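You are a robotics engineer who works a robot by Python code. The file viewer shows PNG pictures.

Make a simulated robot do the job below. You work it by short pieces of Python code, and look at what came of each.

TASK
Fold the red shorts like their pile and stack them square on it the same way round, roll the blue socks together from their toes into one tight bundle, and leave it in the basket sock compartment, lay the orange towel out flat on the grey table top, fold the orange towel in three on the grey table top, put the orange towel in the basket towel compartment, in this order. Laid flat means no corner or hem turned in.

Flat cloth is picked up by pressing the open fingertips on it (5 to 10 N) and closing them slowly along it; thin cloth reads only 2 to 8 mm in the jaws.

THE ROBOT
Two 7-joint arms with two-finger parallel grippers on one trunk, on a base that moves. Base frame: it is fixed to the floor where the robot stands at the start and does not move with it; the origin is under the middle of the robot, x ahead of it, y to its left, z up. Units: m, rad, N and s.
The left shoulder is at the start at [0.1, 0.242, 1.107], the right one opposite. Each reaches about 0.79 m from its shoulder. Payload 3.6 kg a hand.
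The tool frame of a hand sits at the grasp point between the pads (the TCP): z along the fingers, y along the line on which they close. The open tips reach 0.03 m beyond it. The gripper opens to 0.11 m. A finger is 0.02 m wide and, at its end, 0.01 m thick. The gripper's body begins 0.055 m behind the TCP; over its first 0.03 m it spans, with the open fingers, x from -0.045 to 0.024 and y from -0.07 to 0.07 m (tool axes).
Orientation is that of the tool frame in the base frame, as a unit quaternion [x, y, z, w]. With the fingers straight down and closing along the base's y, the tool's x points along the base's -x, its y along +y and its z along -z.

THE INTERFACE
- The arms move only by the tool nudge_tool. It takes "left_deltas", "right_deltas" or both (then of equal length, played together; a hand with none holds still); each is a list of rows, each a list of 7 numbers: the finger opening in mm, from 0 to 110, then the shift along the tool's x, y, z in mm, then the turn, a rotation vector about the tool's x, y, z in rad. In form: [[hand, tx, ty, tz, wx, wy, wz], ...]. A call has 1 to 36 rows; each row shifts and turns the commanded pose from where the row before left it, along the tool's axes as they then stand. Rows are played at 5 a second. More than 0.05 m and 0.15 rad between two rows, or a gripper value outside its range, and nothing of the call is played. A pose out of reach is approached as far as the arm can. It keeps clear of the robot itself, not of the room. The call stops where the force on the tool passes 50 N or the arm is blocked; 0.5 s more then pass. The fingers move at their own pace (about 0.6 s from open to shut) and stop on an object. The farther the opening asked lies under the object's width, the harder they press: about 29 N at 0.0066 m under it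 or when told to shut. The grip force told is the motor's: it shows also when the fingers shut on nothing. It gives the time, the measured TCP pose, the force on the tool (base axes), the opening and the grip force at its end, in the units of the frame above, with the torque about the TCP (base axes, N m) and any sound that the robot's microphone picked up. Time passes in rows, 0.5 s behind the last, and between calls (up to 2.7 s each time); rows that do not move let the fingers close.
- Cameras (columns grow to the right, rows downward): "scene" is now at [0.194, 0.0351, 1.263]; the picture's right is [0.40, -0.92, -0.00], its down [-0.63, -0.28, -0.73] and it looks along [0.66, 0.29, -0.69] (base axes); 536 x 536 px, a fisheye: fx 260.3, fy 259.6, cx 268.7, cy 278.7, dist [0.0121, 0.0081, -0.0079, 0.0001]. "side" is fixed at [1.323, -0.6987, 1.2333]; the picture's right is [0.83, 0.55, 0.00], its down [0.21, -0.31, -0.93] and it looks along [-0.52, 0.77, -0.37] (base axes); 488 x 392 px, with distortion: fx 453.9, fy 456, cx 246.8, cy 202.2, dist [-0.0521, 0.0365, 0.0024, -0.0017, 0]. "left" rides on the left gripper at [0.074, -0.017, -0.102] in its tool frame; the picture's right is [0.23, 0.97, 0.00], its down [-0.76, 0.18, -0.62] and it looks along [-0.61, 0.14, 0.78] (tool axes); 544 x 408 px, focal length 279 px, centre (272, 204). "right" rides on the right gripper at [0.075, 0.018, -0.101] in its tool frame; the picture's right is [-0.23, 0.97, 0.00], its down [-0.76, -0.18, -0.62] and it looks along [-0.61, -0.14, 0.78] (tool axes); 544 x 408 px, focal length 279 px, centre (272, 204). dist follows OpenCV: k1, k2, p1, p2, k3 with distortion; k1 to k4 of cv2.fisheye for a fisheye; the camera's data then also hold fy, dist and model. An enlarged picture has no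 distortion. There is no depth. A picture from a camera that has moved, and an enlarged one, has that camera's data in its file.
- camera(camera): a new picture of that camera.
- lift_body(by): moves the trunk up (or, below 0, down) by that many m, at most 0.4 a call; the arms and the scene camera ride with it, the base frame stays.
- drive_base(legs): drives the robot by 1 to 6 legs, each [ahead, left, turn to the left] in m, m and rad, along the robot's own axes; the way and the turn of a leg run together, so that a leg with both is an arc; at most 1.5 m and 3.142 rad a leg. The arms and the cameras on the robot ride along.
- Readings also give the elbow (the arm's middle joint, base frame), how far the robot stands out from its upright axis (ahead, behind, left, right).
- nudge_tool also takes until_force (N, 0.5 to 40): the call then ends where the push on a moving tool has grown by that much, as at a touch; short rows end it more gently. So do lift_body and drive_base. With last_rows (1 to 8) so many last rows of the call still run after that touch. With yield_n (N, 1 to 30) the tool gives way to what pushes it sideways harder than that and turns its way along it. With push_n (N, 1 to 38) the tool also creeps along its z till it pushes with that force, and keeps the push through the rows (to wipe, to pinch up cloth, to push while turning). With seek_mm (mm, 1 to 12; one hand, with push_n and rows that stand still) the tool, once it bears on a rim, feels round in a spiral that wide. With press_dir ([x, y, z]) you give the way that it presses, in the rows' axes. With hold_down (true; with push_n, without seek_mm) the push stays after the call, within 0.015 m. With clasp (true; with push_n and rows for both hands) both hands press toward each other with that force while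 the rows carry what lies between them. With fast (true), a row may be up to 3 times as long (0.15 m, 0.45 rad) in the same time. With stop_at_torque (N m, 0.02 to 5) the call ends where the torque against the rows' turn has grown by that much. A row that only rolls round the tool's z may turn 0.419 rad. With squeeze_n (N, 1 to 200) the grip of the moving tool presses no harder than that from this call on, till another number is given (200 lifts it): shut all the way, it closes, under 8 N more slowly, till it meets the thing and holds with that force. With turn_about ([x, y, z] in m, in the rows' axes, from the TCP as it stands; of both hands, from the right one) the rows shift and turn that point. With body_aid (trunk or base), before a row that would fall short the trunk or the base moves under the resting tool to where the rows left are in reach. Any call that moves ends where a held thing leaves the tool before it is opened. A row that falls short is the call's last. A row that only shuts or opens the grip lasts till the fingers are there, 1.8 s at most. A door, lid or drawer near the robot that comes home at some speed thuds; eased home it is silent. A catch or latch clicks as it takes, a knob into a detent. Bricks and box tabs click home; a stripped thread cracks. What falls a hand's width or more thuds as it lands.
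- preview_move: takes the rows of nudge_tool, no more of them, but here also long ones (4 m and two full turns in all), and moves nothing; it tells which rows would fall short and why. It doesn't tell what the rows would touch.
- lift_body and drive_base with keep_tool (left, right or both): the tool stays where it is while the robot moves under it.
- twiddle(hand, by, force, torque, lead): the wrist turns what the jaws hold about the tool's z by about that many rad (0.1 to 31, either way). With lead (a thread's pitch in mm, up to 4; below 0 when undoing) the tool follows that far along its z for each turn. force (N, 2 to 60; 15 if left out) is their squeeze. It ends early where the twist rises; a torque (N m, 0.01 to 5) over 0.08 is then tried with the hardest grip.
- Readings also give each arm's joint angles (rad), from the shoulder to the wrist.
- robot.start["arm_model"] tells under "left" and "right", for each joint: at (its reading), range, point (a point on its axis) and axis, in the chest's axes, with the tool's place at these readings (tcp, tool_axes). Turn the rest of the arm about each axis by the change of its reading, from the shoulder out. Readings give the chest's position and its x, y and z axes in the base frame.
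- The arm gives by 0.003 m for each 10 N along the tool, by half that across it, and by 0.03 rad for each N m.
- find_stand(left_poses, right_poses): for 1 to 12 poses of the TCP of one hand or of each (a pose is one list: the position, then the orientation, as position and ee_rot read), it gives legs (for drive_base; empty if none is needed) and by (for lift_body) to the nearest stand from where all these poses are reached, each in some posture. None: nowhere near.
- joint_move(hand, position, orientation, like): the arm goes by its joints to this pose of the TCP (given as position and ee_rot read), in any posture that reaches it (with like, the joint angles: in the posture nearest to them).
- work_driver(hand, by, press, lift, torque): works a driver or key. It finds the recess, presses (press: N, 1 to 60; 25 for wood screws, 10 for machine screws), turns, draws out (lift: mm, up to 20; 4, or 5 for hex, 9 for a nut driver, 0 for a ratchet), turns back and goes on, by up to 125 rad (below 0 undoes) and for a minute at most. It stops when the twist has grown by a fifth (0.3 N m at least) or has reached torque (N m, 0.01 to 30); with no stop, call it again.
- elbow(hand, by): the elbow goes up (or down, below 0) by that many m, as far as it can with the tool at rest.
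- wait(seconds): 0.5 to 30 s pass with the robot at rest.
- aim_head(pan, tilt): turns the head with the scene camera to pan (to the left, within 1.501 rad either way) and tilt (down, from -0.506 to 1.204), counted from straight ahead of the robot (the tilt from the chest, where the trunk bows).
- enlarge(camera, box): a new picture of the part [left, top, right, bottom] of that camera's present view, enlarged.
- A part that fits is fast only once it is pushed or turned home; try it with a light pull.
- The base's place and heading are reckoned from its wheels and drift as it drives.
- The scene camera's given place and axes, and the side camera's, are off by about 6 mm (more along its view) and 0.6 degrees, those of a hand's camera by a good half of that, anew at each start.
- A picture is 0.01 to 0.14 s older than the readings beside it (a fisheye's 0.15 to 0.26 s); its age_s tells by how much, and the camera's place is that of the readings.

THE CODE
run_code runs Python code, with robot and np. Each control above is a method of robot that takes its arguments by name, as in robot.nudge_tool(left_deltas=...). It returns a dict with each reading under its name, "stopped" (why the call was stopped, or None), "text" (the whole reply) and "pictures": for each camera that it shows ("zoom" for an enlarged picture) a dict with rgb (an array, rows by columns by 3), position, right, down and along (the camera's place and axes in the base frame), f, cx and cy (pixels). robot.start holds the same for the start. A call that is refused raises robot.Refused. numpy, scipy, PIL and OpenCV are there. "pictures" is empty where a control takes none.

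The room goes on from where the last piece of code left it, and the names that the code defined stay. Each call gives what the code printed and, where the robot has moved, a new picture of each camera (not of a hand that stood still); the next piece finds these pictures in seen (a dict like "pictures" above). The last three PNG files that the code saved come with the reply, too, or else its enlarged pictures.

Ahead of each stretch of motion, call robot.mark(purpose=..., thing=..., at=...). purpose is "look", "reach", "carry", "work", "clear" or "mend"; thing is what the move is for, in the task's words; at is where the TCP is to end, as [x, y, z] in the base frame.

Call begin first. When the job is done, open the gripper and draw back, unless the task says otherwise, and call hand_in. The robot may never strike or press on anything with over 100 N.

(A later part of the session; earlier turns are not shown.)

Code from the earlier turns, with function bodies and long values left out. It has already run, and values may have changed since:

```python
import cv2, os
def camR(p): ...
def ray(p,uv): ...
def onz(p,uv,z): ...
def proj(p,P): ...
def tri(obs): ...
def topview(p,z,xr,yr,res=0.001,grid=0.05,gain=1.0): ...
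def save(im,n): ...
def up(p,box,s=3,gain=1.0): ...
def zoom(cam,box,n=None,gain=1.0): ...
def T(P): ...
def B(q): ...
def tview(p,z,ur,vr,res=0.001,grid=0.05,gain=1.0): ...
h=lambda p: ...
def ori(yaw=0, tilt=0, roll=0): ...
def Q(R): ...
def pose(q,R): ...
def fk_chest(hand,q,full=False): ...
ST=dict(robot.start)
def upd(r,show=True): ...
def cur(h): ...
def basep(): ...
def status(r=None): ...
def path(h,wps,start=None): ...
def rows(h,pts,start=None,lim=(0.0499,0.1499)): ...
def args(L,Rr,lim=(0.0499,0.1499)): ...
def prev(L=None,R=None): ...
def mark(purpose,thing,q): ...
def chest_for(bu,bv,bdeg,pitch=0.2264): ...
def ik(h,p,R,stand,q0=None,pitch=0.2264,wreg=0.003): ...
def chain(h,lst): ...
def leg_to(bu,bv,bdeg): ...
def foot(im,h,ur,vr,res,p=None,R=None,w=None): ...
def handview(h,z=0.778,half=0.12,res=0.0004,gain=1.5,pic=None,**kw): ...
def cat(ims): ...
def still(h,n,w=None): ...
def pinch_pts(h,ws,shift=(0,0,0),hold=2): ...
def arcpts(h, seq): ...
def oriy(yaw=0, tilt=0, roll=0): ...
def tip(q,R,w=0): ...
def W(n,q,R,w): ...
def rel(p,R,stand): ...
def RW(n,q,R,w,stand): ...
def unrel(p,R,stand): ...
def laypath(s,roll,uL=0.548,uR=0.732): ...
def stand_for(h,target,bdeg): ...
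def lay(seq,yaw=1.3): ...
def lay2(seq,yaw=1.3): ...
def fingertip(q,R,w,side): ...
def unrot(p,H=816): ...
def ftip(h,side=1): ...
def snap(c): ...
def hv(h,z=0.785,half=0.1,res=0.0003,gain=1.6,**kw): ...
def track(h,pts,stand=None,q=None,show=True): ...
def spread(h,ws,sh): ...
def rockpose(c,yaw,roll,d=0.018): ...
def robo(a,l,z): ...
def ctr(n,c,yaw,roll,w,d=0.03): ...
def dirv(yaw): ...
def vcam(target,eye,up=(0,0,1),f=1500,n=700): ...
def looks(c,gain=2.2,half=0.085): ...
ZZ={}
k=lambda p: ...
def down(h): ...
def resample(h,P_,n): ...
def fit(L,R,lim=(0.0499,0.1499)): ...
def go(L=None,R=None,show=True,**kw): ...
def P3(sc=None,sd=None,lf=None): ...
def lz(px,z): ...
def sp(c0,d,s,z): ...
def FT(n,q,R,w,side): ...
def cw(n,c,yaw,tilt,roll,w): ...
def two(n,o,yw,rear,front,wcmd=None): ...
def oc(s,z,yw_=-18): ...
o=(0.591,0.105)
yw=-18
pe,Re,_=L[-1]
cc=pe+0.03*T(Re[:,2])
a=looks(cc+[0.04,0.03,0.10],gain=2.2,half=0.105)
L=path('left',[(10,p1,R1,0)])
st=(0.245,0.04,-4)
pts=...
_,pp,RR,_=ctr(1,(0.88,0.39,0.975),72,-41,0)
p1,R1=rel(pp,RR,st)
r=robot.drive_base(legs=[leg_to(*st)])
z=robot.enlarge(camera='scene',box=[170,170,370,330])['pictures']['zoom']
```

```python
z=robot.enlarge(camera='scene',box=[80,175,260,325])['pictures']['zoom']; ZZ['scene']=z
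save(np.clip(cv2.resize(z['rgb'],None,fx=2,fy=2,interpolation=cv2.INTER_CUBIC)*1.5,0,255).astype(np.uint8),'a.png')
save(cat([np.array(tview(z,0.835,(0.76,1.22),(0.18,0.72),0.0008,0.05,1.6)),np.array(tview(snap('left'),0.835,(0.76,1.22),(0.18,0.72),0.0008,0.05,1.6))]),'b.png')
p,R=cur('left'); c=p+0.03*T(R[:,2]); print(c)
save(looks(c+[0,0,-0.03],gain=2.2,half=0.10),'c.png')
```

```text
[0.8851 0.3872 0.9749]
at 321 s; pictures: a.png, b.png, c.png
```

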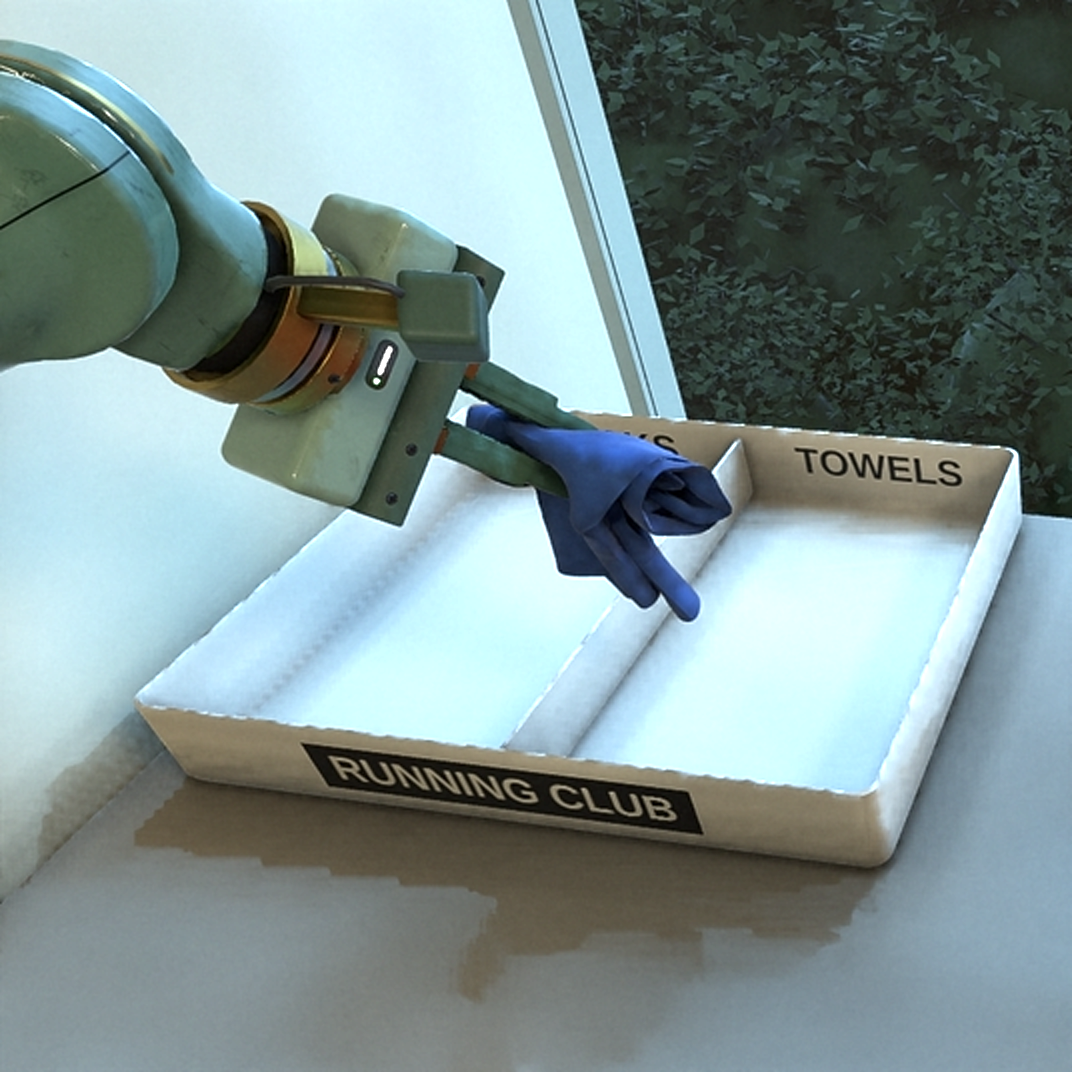

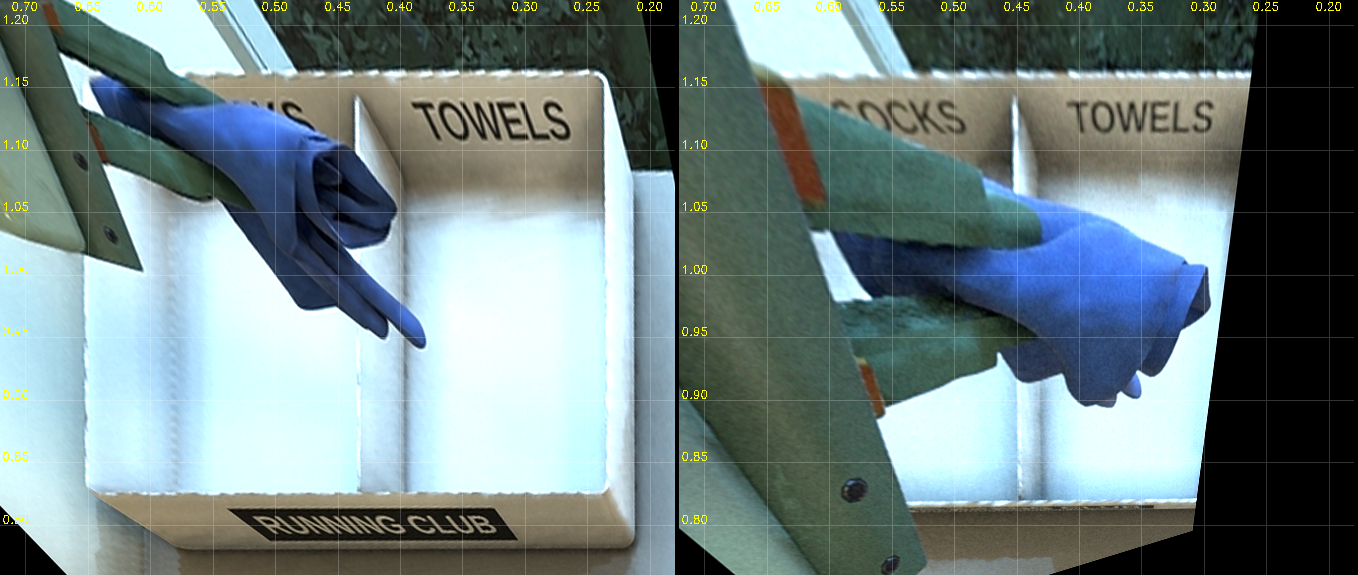

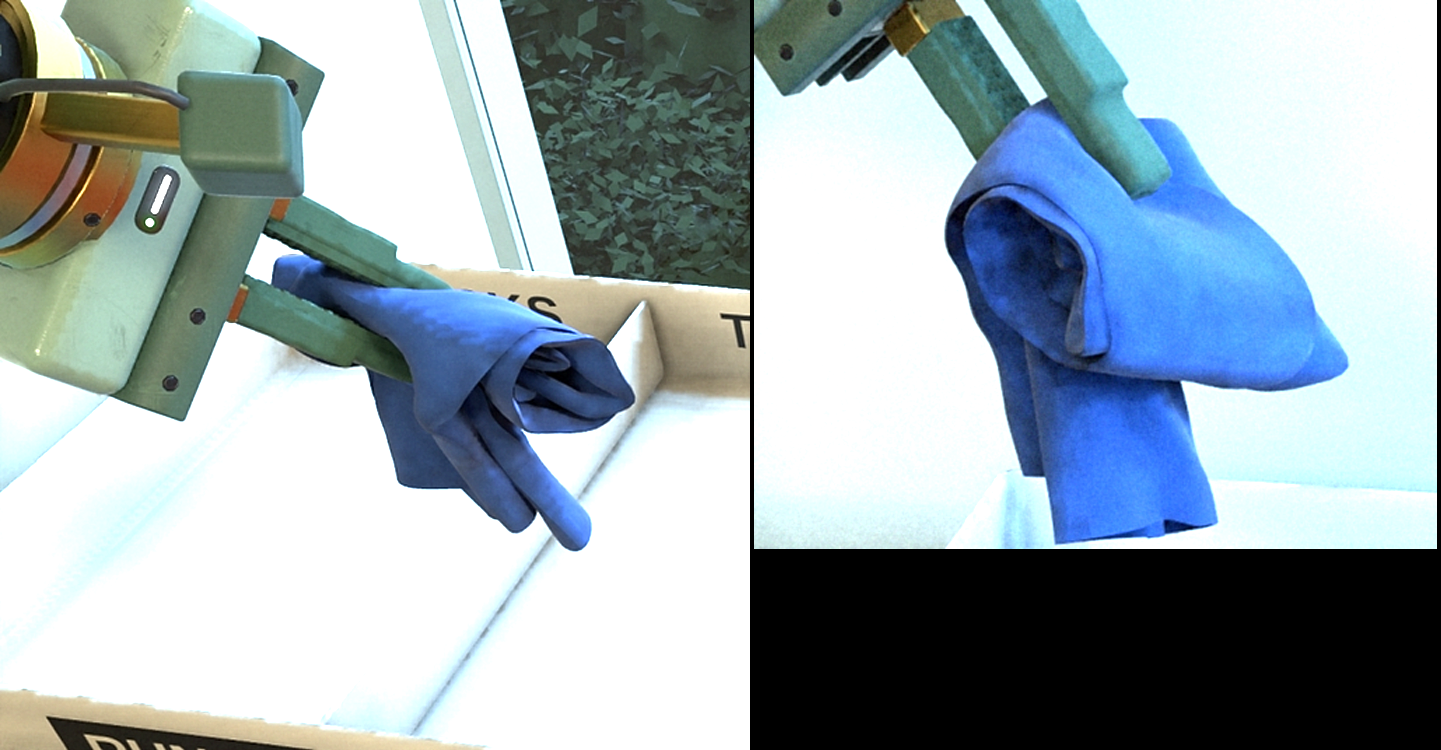

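```python
L=path('left',[ctr(5,(0.975,0.50,0.955),86,-45,0),ctr(4,(1.024,0.548,0.895),92,-49,0),ctr(4,(1.000,0.548,0.848),92,-48,0),ctr(4,(0.976,0.548,0.806),91,-43,0)])
mark('carry','blue socks',L[-1][0])
prev(L); r=go(L); print(r['stopped'])
save(looks((0.99,0.548,0.82),gain=1.7,half=0.11),'c.png')
pl=snap('left'); save(np.clip(cv2.resize(pl['rgb'],None,fx=2,fy=2,interpolation=cv2.INTER_CUBIC)*1.8,0,255).astype(np.uint8),'b.png')
```

```text
PREVIEW: every row is in reach
  > left joints allow a turn about the tool's z of: [4.712, -1.222]
left p [0.9556 0.5479 0.8276] z [ 0.68  0.01 -0.73] y [-0.73 -0.01 -0.68] w 0.0142 gf 10.0 F [0.1 0.1 0.3] q [ 1.03  0.99 -0.73  1.05  1.39 -0.89  1.8 ] elb [0.54 0.51 0.99]
right p [ 0.619  -0.3709  1.    ] z [-0. -0. -1.] y [ 0.37  0.93 -0.  ] w 0.0499 gf 0.1 F [ 0.2 -0.1  0.1] q [ 2.41  1.42 -1.96  2.13 -2.11  2.13 -2.87] elb [ 0.37 -0.51  1.14]
t 325.0 base [ 0.2501  0.0439 -4.7394] chest [0.3302 0.038  1.1134]
None
at 325 s; pictures: scene, left, side, c.png, b.png
```

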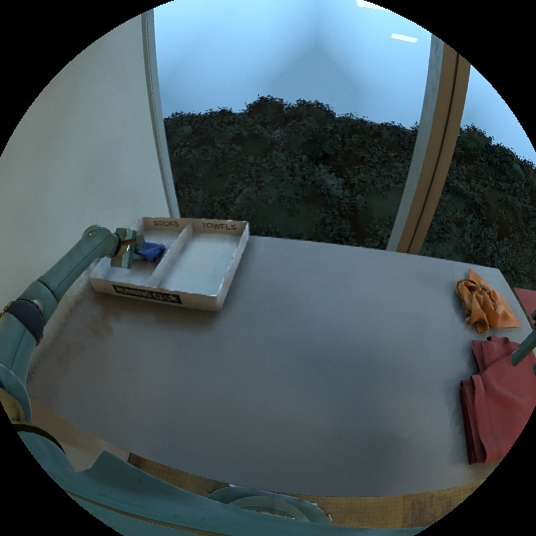

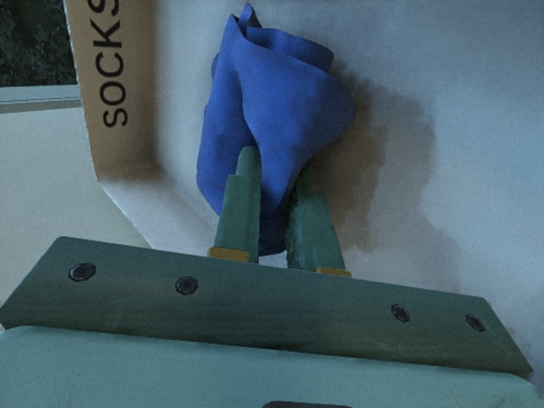

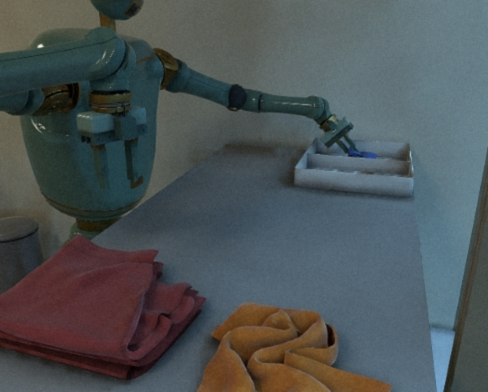

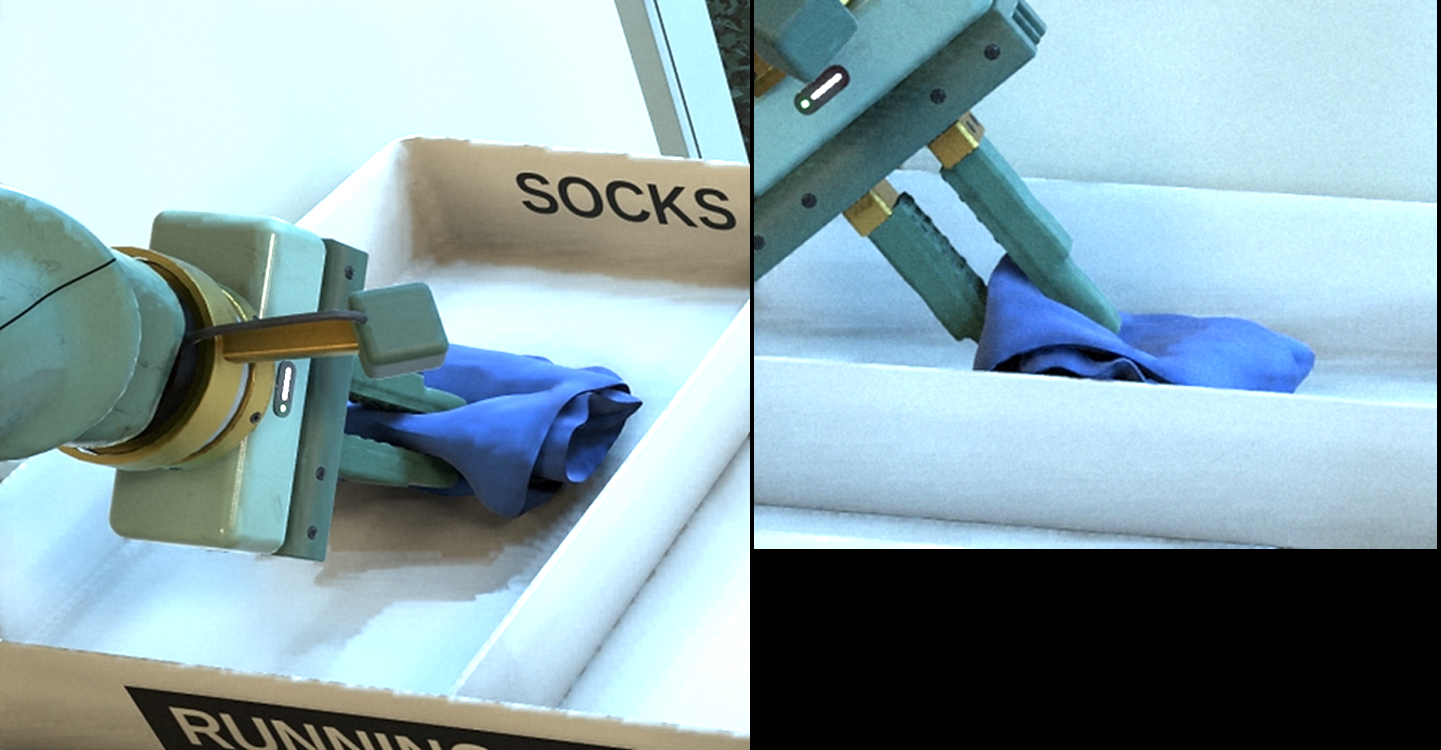

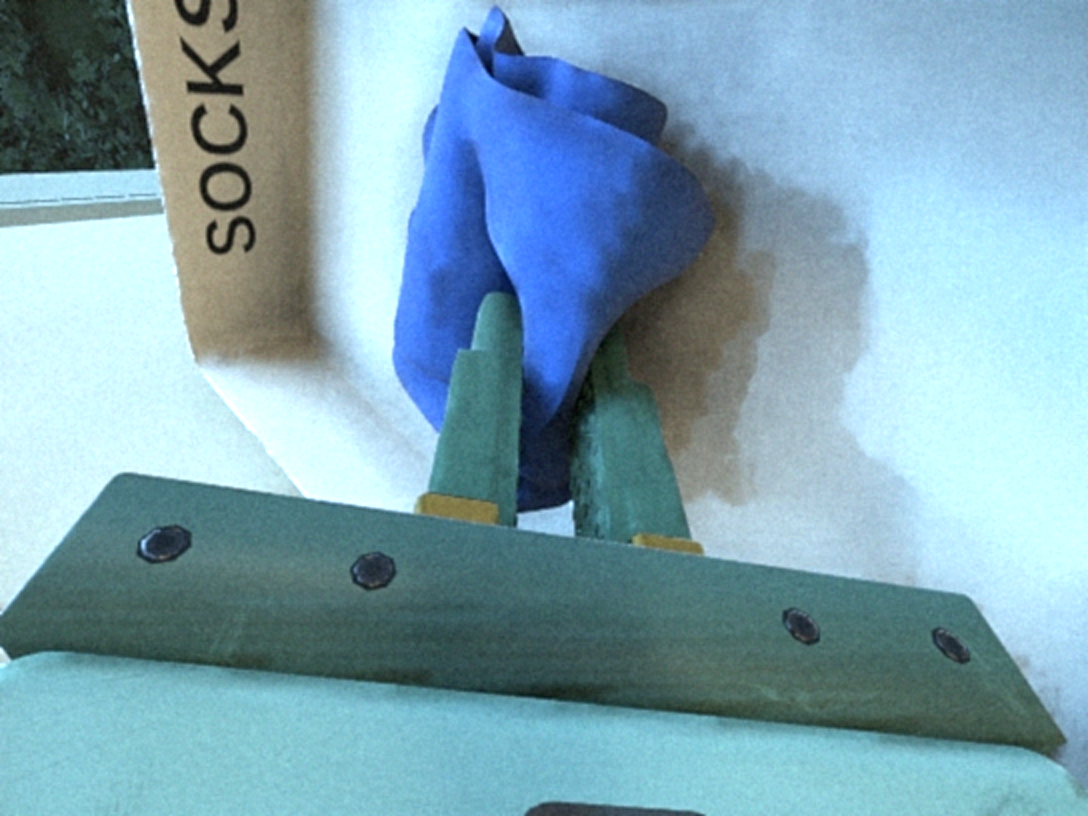

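```python
L=path('left',[ctr(2,(0.984,0.548,0.804),91,-40,0),ctr(3,(0.992,0.548,0.815),91,-40,44),ctr(3,(0.972,0.548,0.846),91,-40,52),ctr(4,(0.94,0.53,0.91),88,-32,52)])
mark('clear','blue socks',L[-1][0])
r=go(L,squeeze_n=200); print(r['stopped'])
save(looks((1.0,0.548,0.81),gain=1.7,half=0.11),'c.png')
save(hv('left',0.81,0.13,0.0004,1.8),'b.png')
```

```text
> left joints allow a turn about the tool's z of: [5.061, -0.873]
left p [0.9242 0.5311 0.9356] z [ 0.53 -0.01 -0.85] y [-0.85  0.03 -0.53] w 0.0521 gf 0.0 F [-0.1  0.  -0.2] q [ 1.26  1.11 -0.78  1.25  1.62 -1.44  2.05] elb [0.54 0.53 1.05]
right p [ 0.6191 -0.3707  1.0001] z [-0. -0. -1.] y [ 0.37  0.93 -0.  ] w 0.0499 gf 0.0 F [ 0.3  0.1 -0.2] q [ 2.41  1.42 -1.96  2.13 -2.11  2.12 -2.87] elb [ 0.37 -0.51  1.14]
t 327.9 base [ 0.2501  0.0439 -4.7394] chest [0.33   0.0381 1.1137]
None
at 328 s; pictures: scene, left, side, c.png, b.png
```

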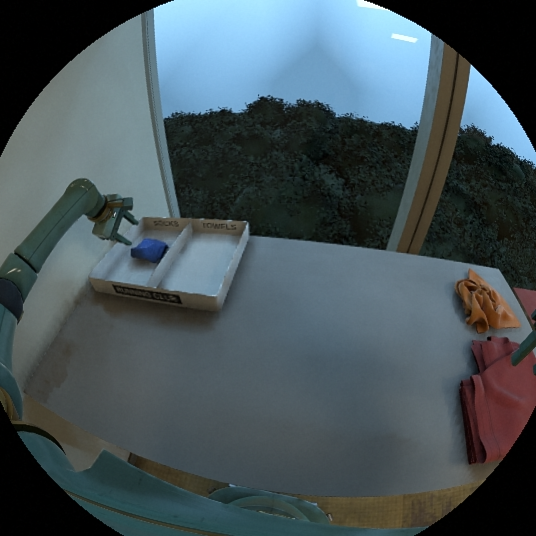

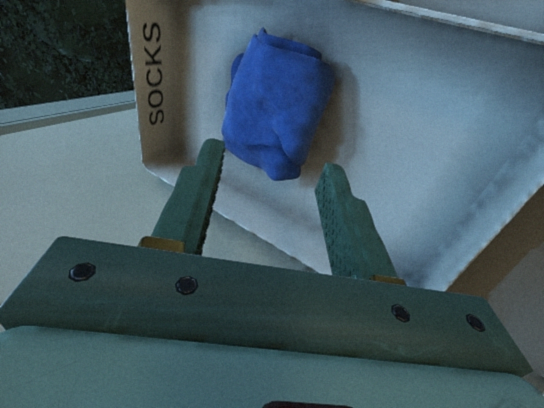

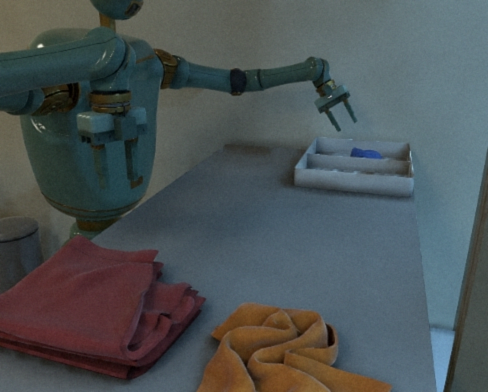

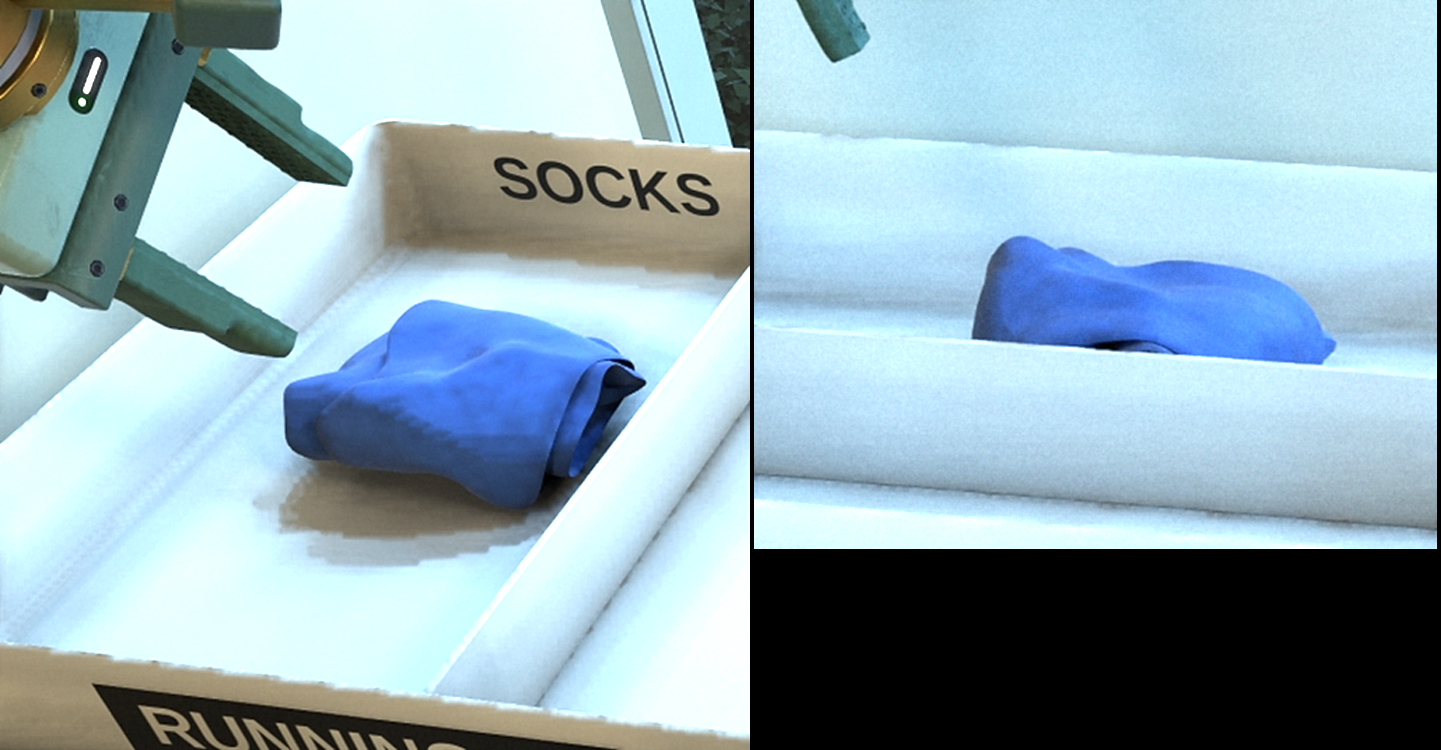

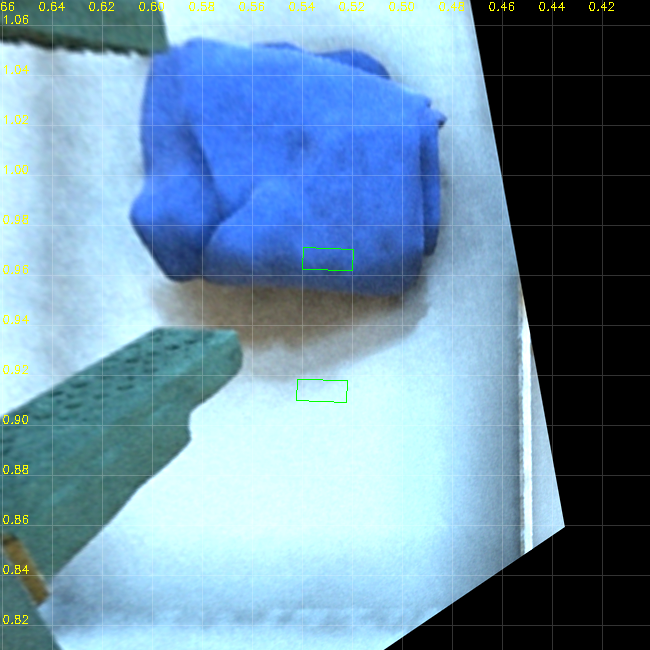

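```python
z1=robot.enlarge(camera='scene',box=[445,255,535,345])['pictures']['zoom']; ZZ['scene']=z1
z2=robot.enlarge(camera='side',box=[180,285,410,392])['pictures']['zoom']; ZZ['side']=z2
save(np.clip(cv2.resize(z1['rgb'],None,fx=2,fy=2,interpolation=cv2.INTER_CUBIC)*1.6,0,255).astype(np.uint8),'a.png')
save(np.clip(cv2.resize(z2['rgb'],None,fx=2.4,fy=2.4,interpolation=cv2.INTER_CUBIC)*1.6,0,255).astype(np.uint8),'b.png')
save(tview(z1,0.785,(0.78,1.22),(-0.78,-0.36),0.0005,0.05,1.6),'c.png')
print([k_ for k_ in ST.keys()])
```

```text
['stopped', 'text', 'time', 'left_position', 'left_ee_rot', 'left_ft_force', 'left_moment', 'left_width', 'left_grasp_force', 'left_joint angles', 'left_elbow', 'right_position', 'right_ee_rot', 'right_ft_force', 'right_moment', 'right_width', 'right_grasp_force', 'right_joint angles', 'right_elbow', 'trunk travel left (down, up)', 'robot x, y, heading', 'stands out', 'chest position', 'chest axes', 'head pan, tilt', 'pictures', 'arm_model', "left joints allow a turn about the tool's z of", "right joints allow a turn about the tool's z of", 'left_mean force', 'right_mean force', 'cut short', 'stopped in row 4 (left hand)', 'stopped in row 6 (left hand)', 'left_still pressing with']
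at 328 s; pictures: a.png, b.png, c.png
```

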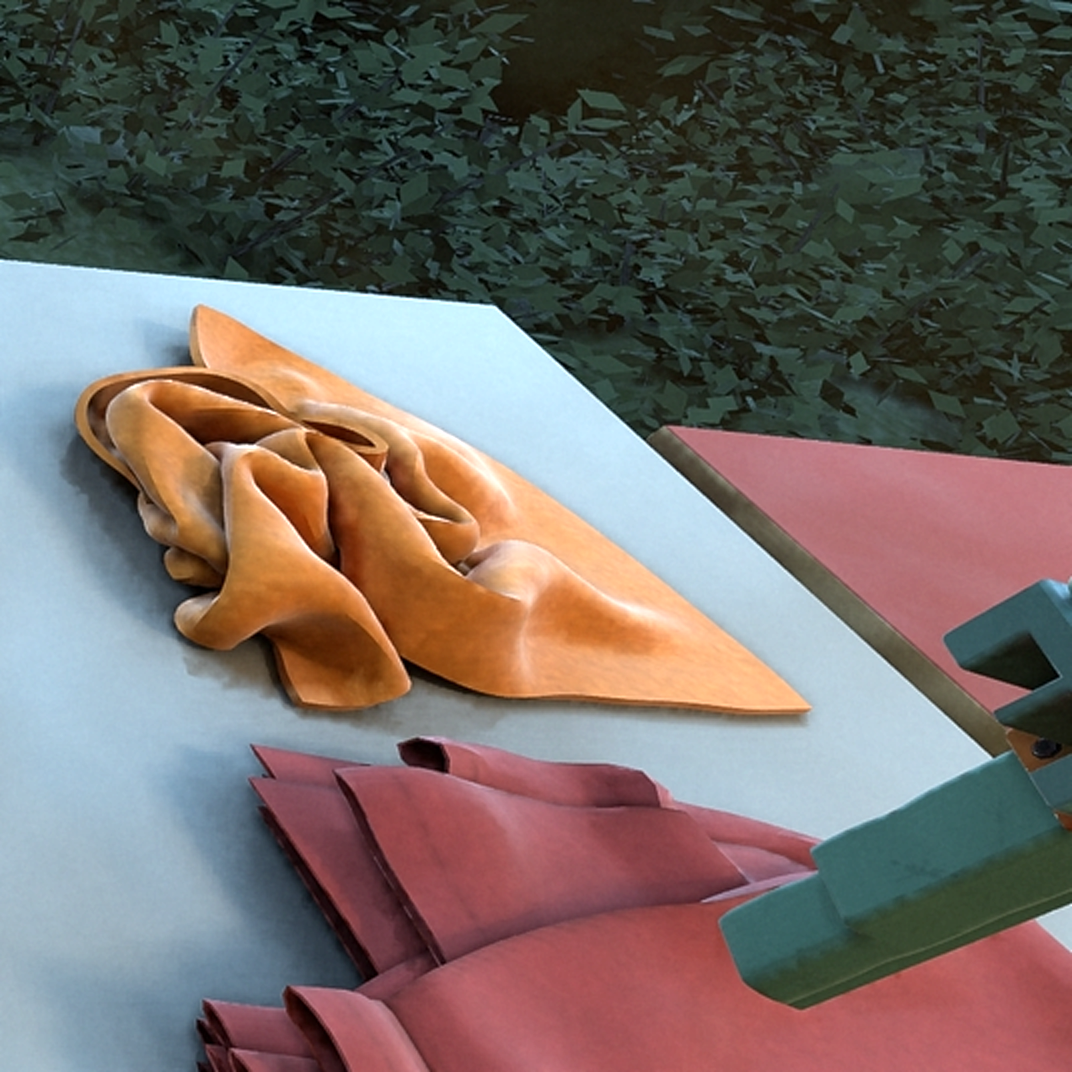

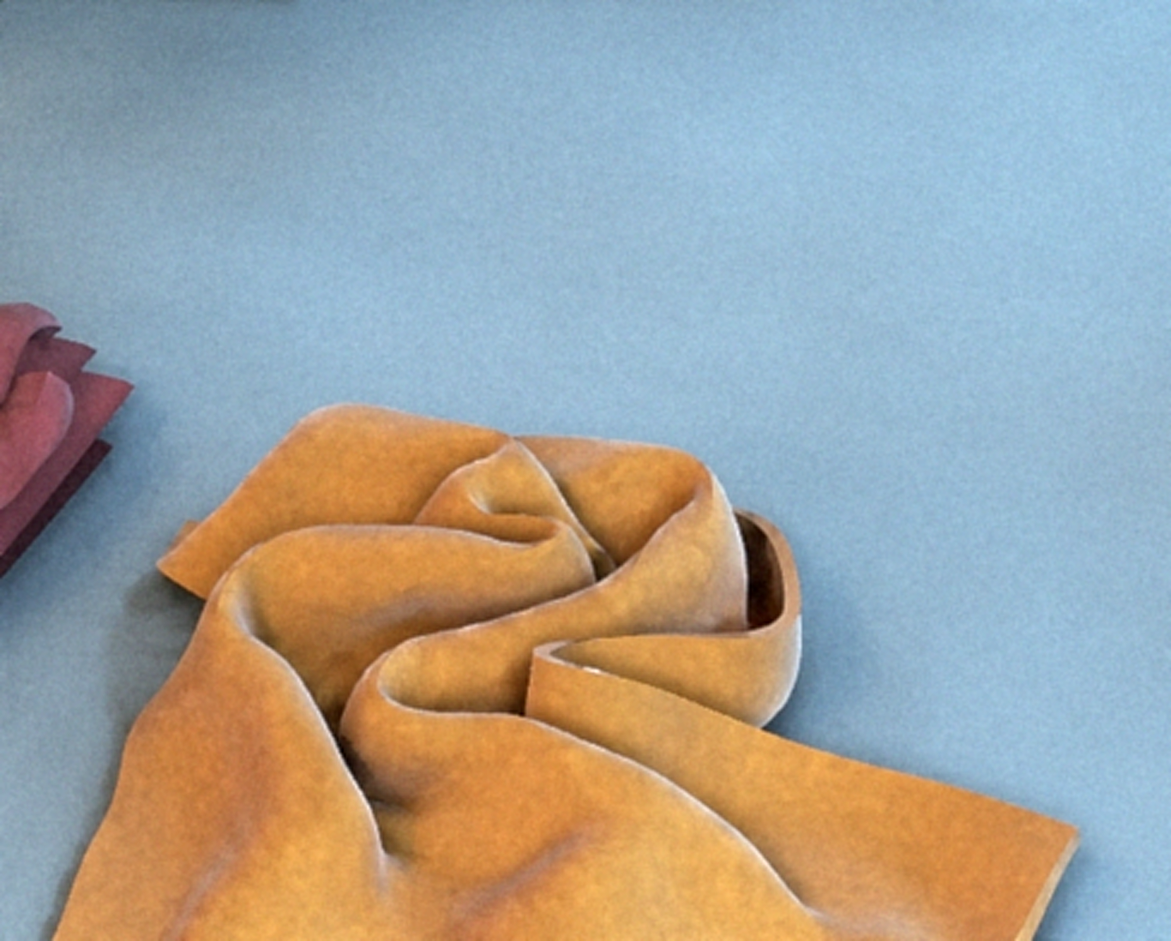

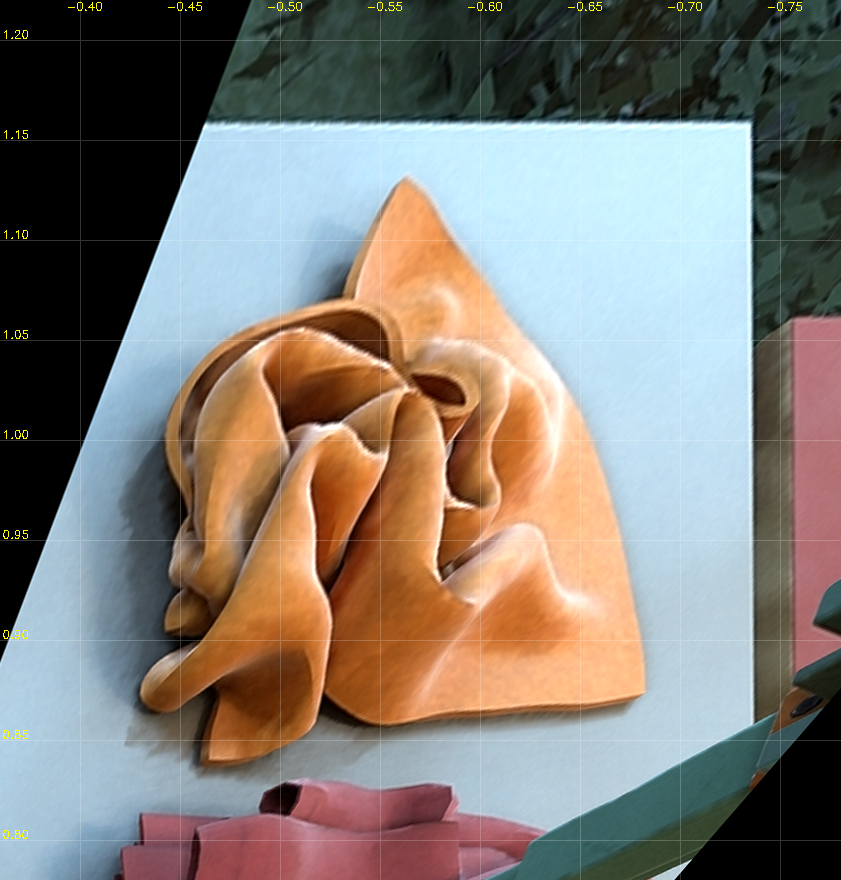

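```python
print(ST['stands out'],ST['trunk travel left (down, up)'])
qL=np.array([1.4,0.7,-1.2,1.0,1.8,-1.3,1.3]); qR=np.array([1.4,0.7,-1.2,1.0,-1.8,1.3,-1.3])
for st in [(0.25,-0.60,-22),(0.25,-0.52,-22),(0.25,-0.45,-22),(0.25,-0.55,-15),(0.25,-0.5,-28)]:
  for tl in (30,38):
    RL=oriy(-18,tl,0); RR_=oriy(10,tl,0)
    a=track('left',[(tip((1.095,-0.568,0.781),RL),RL,0)],stand=st,q=qL)[0]; b=track('right',[(tip((0.897,-0.66,0.781),RR_),RR_,0)],stand=st,q=qR)[0]
    print(st,tl,'L',np.round(a[0],2),round(a[1],3),round(a[2],3),'| R',np.round(b[0],2),round(b[1],3),round(b[2],3),b[3].round(2))
ps=snap('scene'); pd=snap('side')
save(np.clip(cv2.resize(pd['rgb'],None,fx=2,fy=2,interpolation=cv2.INTER_CUBIC)*1.6,0,255).astype(np.uint8),'a.png')
p0=robot.start['pictures']['scene']; save(np.clip(cv2.resize(p0['rgb'],None,fx=2,fy=2,interpolation=cv2.INTER_CUBIC)*1.6,0,255).astype(np.uint8),'b.png')
```

```text
[0.68, 0.3, 0.59, 0.61] [-0.227, 0.536]
(0.25, -0.6, -22) 30 L [ 1.49  0.51 -1.34  0.72  1.46 -1.08  0.63] 0.0 0.0 | R [ 1.61 -0.34 -1.82  0.76 -2.19  1.05 -2.7 ] 0.0 0.0 [ 0.56 -0.84  1.05]
(0.25, -0.6, -22) 38 L [ 1.44  0.61 -1.36  0.94  1.25 -0.93  0.79] 0.0 0.0 | R [ 1.64 -0.26 -1.9   0.96 -2.36  0.93 -2.38] 0.0 0.0 [ 0.56 -0.87  1.05]
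(0.25, -0.52, -22) 30 L [ 1.56  0.14 -1.39  0.21  1.55 -1.    0.45] 0.0 0.001 | R [ 1.65 -0.11 -1.81  0.96 -2.18  1.01 -2.72] 0.0 0.0 [ 0.56 -0.84  1.05]
(0.25, -0.52, -22) 38 L [ 1.5   0.38 -1.44  0.72  1.26 -0.92  0.83] 0.0 0.0 | R [ 1.66 -0.04 -1.88  1.13 -2.36  0.88 -2.42] 0.0 0.0 [ 0.55 -0.86  1.05]
(0.25, -0.45, -22) 30 L [ 1.56  0.03 -1.36  0.19  1.41 -0.94  0.56] 0.019 0.062 | R [ 1.67  0.04 -1.84  1.03 -2.09  0.95 -2.79] 0.0 0.0 [ 0.55 -0.82  1.06]
(0.25, -0.45, -22) 38 L [ 1.54  0.02 -1.44  0.19  1.37 -0.81  0.59] 0.005 0.013 | R [ 1.65  0.12 -1.85  1.19 -2.31  0.83 -2.54] 0.0 0.0 [ 0.54 -0.84  1.05]
(0.25, -0.55, -15) 30 L [ 1.56  0.04 -1.37  0.19  1.51 -0.94  0.39] 0.014 0.045 | R [ 1.69  0.03 -1.86  1.16 -2.27  1.04 -2.51] 0.0 0.0 [ 0.59 -0.87  1.06]
(0.25, -0.55, -15) 38 L [ 1.53  0.1  -1.44  0.33  1.44 -0.82  0.48] 0.0 0.0 | R [ 1.68  0.08 -1.9   1.29 -2.49  0.96 -2.25] 0.0 0.0 [ 0.59 -0.89  1.06]
(0.25, -0.5, -28) 30 L [ 1.51  0.44 -1.39  0.66  1.42 -1.09  0.78] 0.0 0.0 | R [ 1.59 -0.28 -1.75  0.72 -2.11  1.   -2.94] 0.0 0.0 [ 0.53 -0.8   1.04]
(0.25, -0.5, -28) 38 L [ 1.46  0.55 -1.4   0.9   1.19 -0.98  0.97] 0.0 0.0 | R [ 1.62 -0.18 -1.84  0.94 -2.24  0.84 -2.63] 0.0 0.0 [ 0.53 -0.83  1.04]
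at 328 s; pictures: a.png, b.png
```

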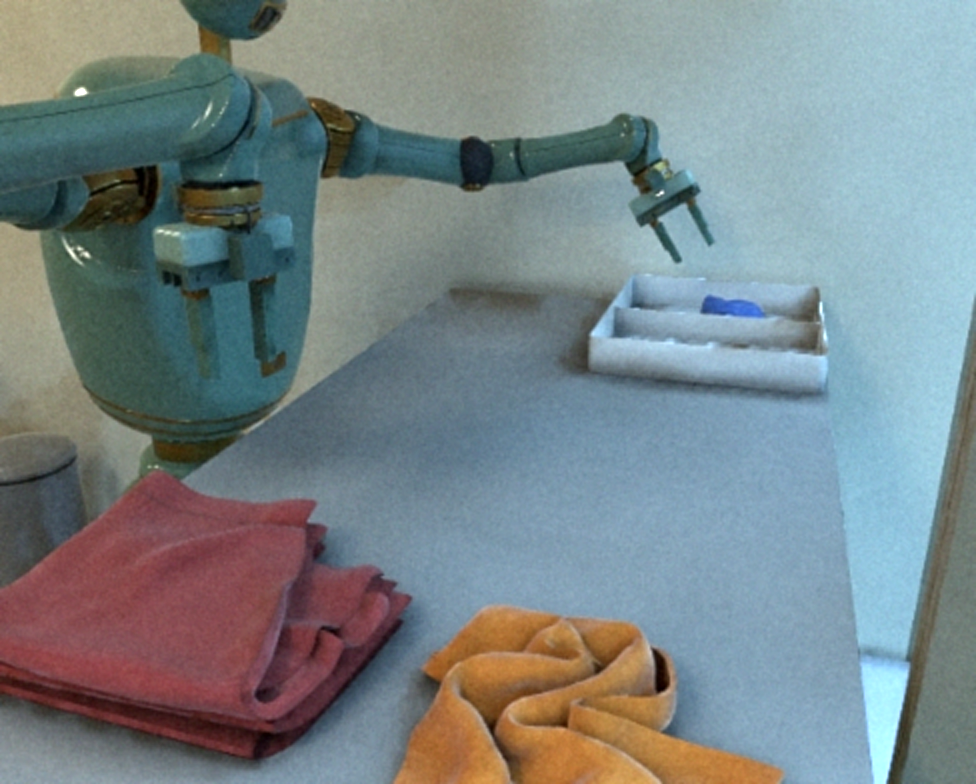

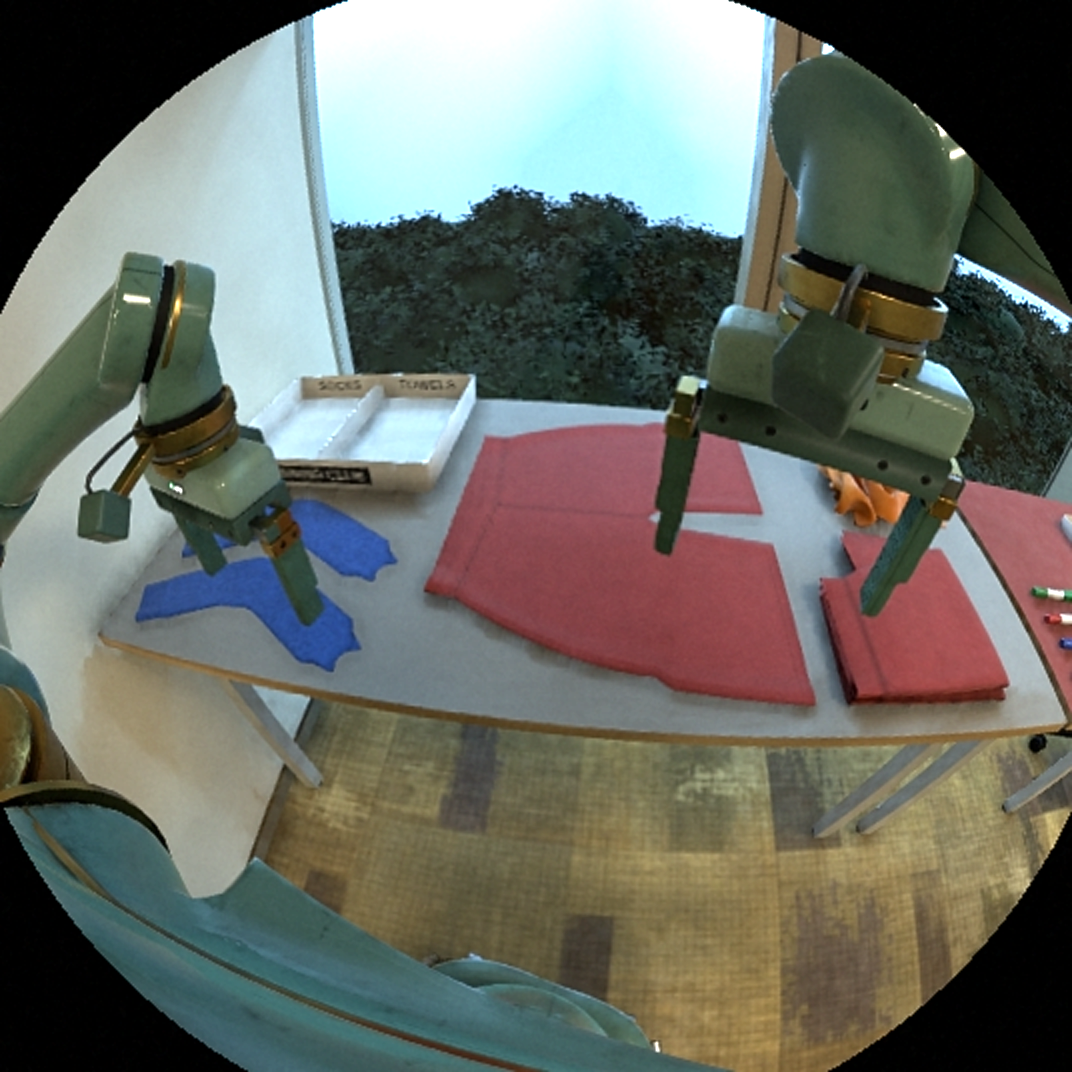

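```python
S1=(0.25,-0.53,-26); S2=(0.16,-0.06,0)
def chk(h,pts,st,q):
    out=track(h,[(tip(c_,oriy(*a_)),oriy(*a_),0) for c_,a_ in pts],stand=st,q=q)
    for (c_,a_),t_ in zip(pts,out): print(h[0],c_,a_,np.round(t_[0],2),round(t_[1],3),round(t_[2],3),t_[3].round(2))
    return out[-1][0]
q=chk('left',[((1.09,-0.56,0.90),(-15,35,0)),((1.097,-0.566,0.781),(-12,30,0)),((1.08,-0.52,1.05),(-12,55,0)),((1.06,-0.46,1.36),(-15,80,0))],S1,qL)
q=chk('left',[((0.99,0.07,1.36),(0,85,0)),((1.0,0.07,1.27),(0,85,0)),((0.75,0.07,1.06),(0,55,0)),((0.51,0.07,0.82),(0,10,0)),((0.51,0.08,0.78),(0,0,0)),((0.81,0.08,0.80),(0,15,0))],S2,q)
q=chk('right',[((0.89,-0.655,0.90),(0,35,0)),((0.897,-0.66,0.781),(0,30,0)),((0.90,-0.63,1.05),(3,55,0)),((0.91,-0.64,1.36),(5,80,0))],S1,qR)
q=chk('right',[((0.99,-0.18,1.36),(5,85,0)),((1.0,-0.18,1.27),(5,85,0)),((0.75,-0.18,1.06),(5,55,0)),((0.51,-0.18,0.82),(10,10,0)),((0.51,-0.19,0.78),(0,0,0)),((0.81,-0.19,0.80),(0,15,0))],S2,q)
print(ST['head pan, tilt'])
```

```text
l (1.09, -0.56, 0.9) (-15, 35, 0) [ 1.63  0.64 -1.31  1.06  1.4  -1.35  1.04] 0.0 0.0 [ 0.76 -0.33  1.07]
l (1.097, -0.566, 0.781) (-12, 30, 0) [ 1.5   0.43 -1.34  0.66  1.35 -1.13  0.88] 0.0 0.0 [ 0.75 -0.39  1.03]
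l (1.08, -0.52, 1.05) (-12, 55, 0) [ 1.72  0.87 -1.21  1.5   1.2  -1.45  1.29] 0.0 0.0 [ 0.74 -0.26  1.1 ]
l (1.06, -0.46, 1.36) (-15, 80, 0) [ 2.13  0.86 -1.03  1.35  1.23 -1.44  0.95] 0.0 0.0 [ 0.73 -0.25  1.19]
l (0.99, 0.07, 1.36) (0, 85, 0) [ 2.2   0.07 -1.2   0.58  0.93 -0.97  0.91] 0.0 0.0 [0.55 0.18 1.24]
l (1.0, 0.07, 1.27) (0, 85, 0) [ 2.01  0.22 -1.24  0.92  0.74 -1.02  1.18] 0.0 0.0 [0.56 0.22 1.18]
l (0.75, 0.07, 1.06) (0, 55, 0) [ 2.08  0.68 -1.58  2.15  1.46 -1.82  2.07] 0.0 0.0 [0.51 0.35 1.18]
l (0.51, 0.07, 0.82) (0, 10, 0) [ 1.92  0.6  -2.    2.48  1.66 -1.59  2.41] 0.002 0.01 [0.53 0.34 1.13]
l (0.51, 0.08, 0.78) (0, 0, 0) [ 1.8   0.66 -2.01  2.34  1.7  -1.5   2.16] 0.0 0.0 [0.53 0.35 1.1 ]
l (0.81, 0.08, 0.8) (0, 15, 0) [ 1.75  0.42 -1.8   1.33  1.75 -1.38  1.37] 0.0 0.0 [0.56 0.28 1.09]
r (0.89, -0.655, 0.9) (0, 35, 0) [ 1.89 -0.21 -1.79  1.08 -2.21  1.19 -2.48] 0.0 0.0 [ 0.55 -0.84  1.13]
r (0.897, -0.66, 0.781) (0, 30, 0) [ 1.63 -0.33 -1.84  0.74 -2.19  1.06 -2.62] 0.0 0.0 [ 0.54 -0.8   1.05]
r (0.9, -0.63, 1.05) (3, 55, 0) [ 2.07 -0.13 -1.65  1.3  -2.47  1.2  -2.29] 0.0 0.0 [ 0.53 -0.86  1.19]
r (0.91, -0.64, 1.36) (5, 80, 0) [ 2.41 -0.17 -1.39  0.92 -2.34  1.05 -2.55] 0.0 0.0 [ 0.49 -0.83  1.28]
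r (0.99, -0.18, 1.36) (5, 85, 0) [ 2.27  0.11 -1.45  0.59 -2.39  0.84 -2.72] 0.0 0.0 [ 0.54 -0.31  1.25]
r (1.0, -0.18, 1.27) (5, 85, 0) [ 2.11  0.26 -1.48  0.93 -2.69  0.85 -2.39] 0.0 0.0 [ 0.56 -0.35  1.21]
r (0.75, -0.18, 1.06) (5, 55, 0) [ 2.24  0.68 -1.75  2.15 -2.66  1.58 -2.09] 0.0 0.0 [ 0.5  -0.48  1.21]
r (0.51, -0.18, 0.82) (10, 10, 0) [ 1.89  0.6  -1.97  2.48 -2.44  1.59 -1.85] 0.001 0.004 [ 0.54 -0.46  1.12]
r (0.51, -0.19, 0.78) (0, 0, 0) [ 1.77  0.64 -1.97  2.33 -2.33  1.54 -1.85] 0.0 0.0 [ 0.53 -0.47  1.09]
r (0.81, -0.19, 0.8) (0, 15, 0) [ 1.77  0.39 -1.84  1.31 -2.13  1.35 -2.52] 0.0 0.0 [ 0.56 -0.39  1.09]
[0.248, 0.75]
at 328 s; pictures: none, as the robot has not moved
```

```python
L=path('left',[RW(12,(1.07,-0.555,0.93),oriy(-13,33,0),40,S1)])
Rr=path('right',[RW(12,(0.875,-0.655,0.93),oriy(0,33,0),40,S1)])
print(L[-1][0],Rr[-1][0],leg_to(*S1))
mark('reach','orange towel',tip((1.07,-0.555,0.93),oriy(-13,33,0)))
L,Rr=fit(L,Rr); prev(L,Rr)
go(L,Rr,show=False)
r=robot.drive_base(legs=[leg_to(*S1)]); upd(r); print(r['stopped'])
```

```text
[1.0071 0.3156 0.9606] [0.8626 0.1481 0.9606] [0.1529383488016659, -0.5565976383401545, -0.37106694912133065]
PREVIEW: every row is in reach
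left p [ 1.0519 -0.5717  0.9611] z [ 0.52 -0.13 -0.84] y [ 0.24  0.97 -0.01] w 0.0401 gf 0.2 F [ 0.2 -0.2  0.1] q [ 1.53  0.61 -1.    1.14  1.35 -1.65  1.13] elb [ 0.75 -0.35  1.05]
right p [ 0.8537 -0.6723  0.9603] z [ 0.54 -0.   -0.84] y [0.01 1.   0.  ] w 0.0408 gf 0.1 F [ 0.  -0.3  0.1] q [ 1.96 -0.18 -1.77  1.13 -2.15  1.26 -2.52] elb [ 0.53 -0.86  1.15]
t 335.2 base [  0.2486  -0.5399 -26.5118] chest [ 0.3192 -0.575   1.1127]
None
at 335 s; pictures: scene, right, left, side
```

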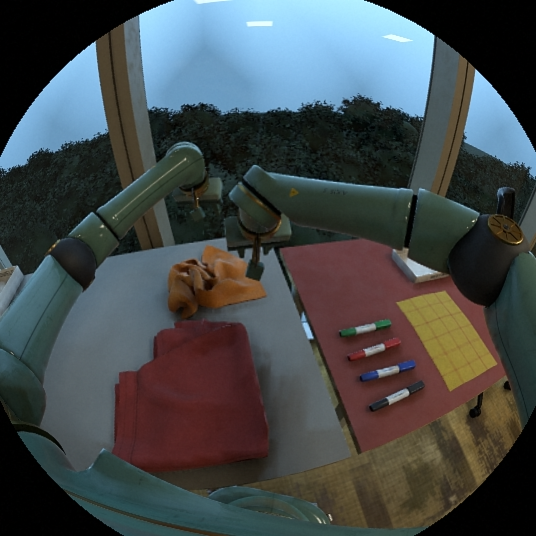

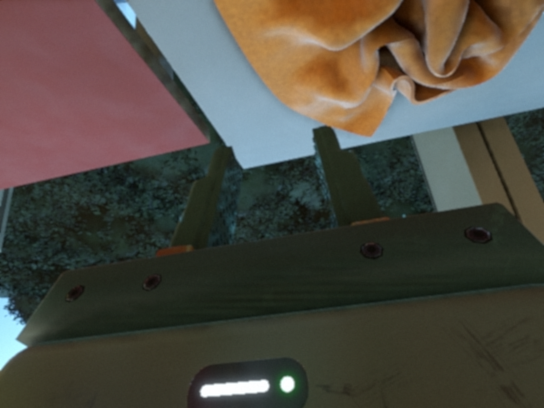

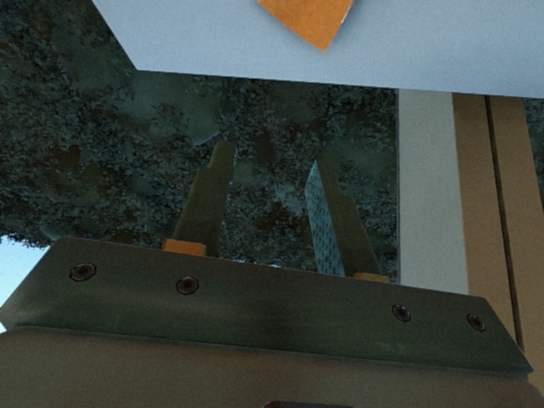

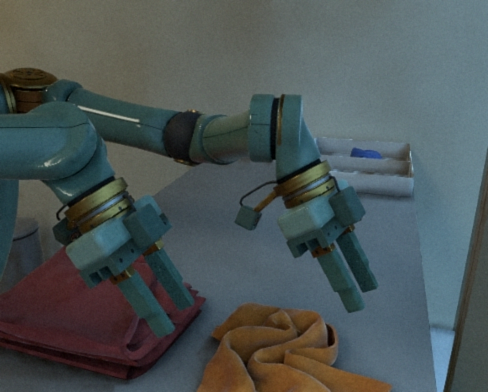

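```python
z1=robot.enlarge(camera='scene',box=[150,225,290,345])['pictures']['zoom']; ZZ['scene']=z1
pr=snap('right'); pl=snap('left')
save(np.clip(cv2.resize(z1['rgb'],None,fx=2,fy=2,interpolation=cv2.INTER_CUBIC)*1.6,0,255).astype(np.uint8),'a.png')
save(cat([np.array(tview(z1,0.782,(0.78,1.20),(-0.78,-0.40),0.0006,0.05,1.6)),np.array(tview(pr,0.786,(0.78,1.20),(-0.78,-0.40),0.0006,0.05,1.3))]),'b.png')
save(tview(pl,0.783,(1.03,1.19),(-0.66,-0.48),0.00025,0.02,1.3),'c.png')
print(T(np.ravel(onz(pl,(325,50),0.783))), T(np.ravel(onz(pr,(371,136),0.787))))
pd=snap('side')
X,e=tri([(pl,(325,50)),(pr,(371,136))]); print(T(X),e)
```

```text
[ 1.1297 -0.5505  0.783 ] [ 1.1353 -0.5531  0.787 ]
[ 1.1234 -0.5534  0.7921] [0.0028, 0.0028]
at 335 s; pictures: a.png, b.png, c.png
```

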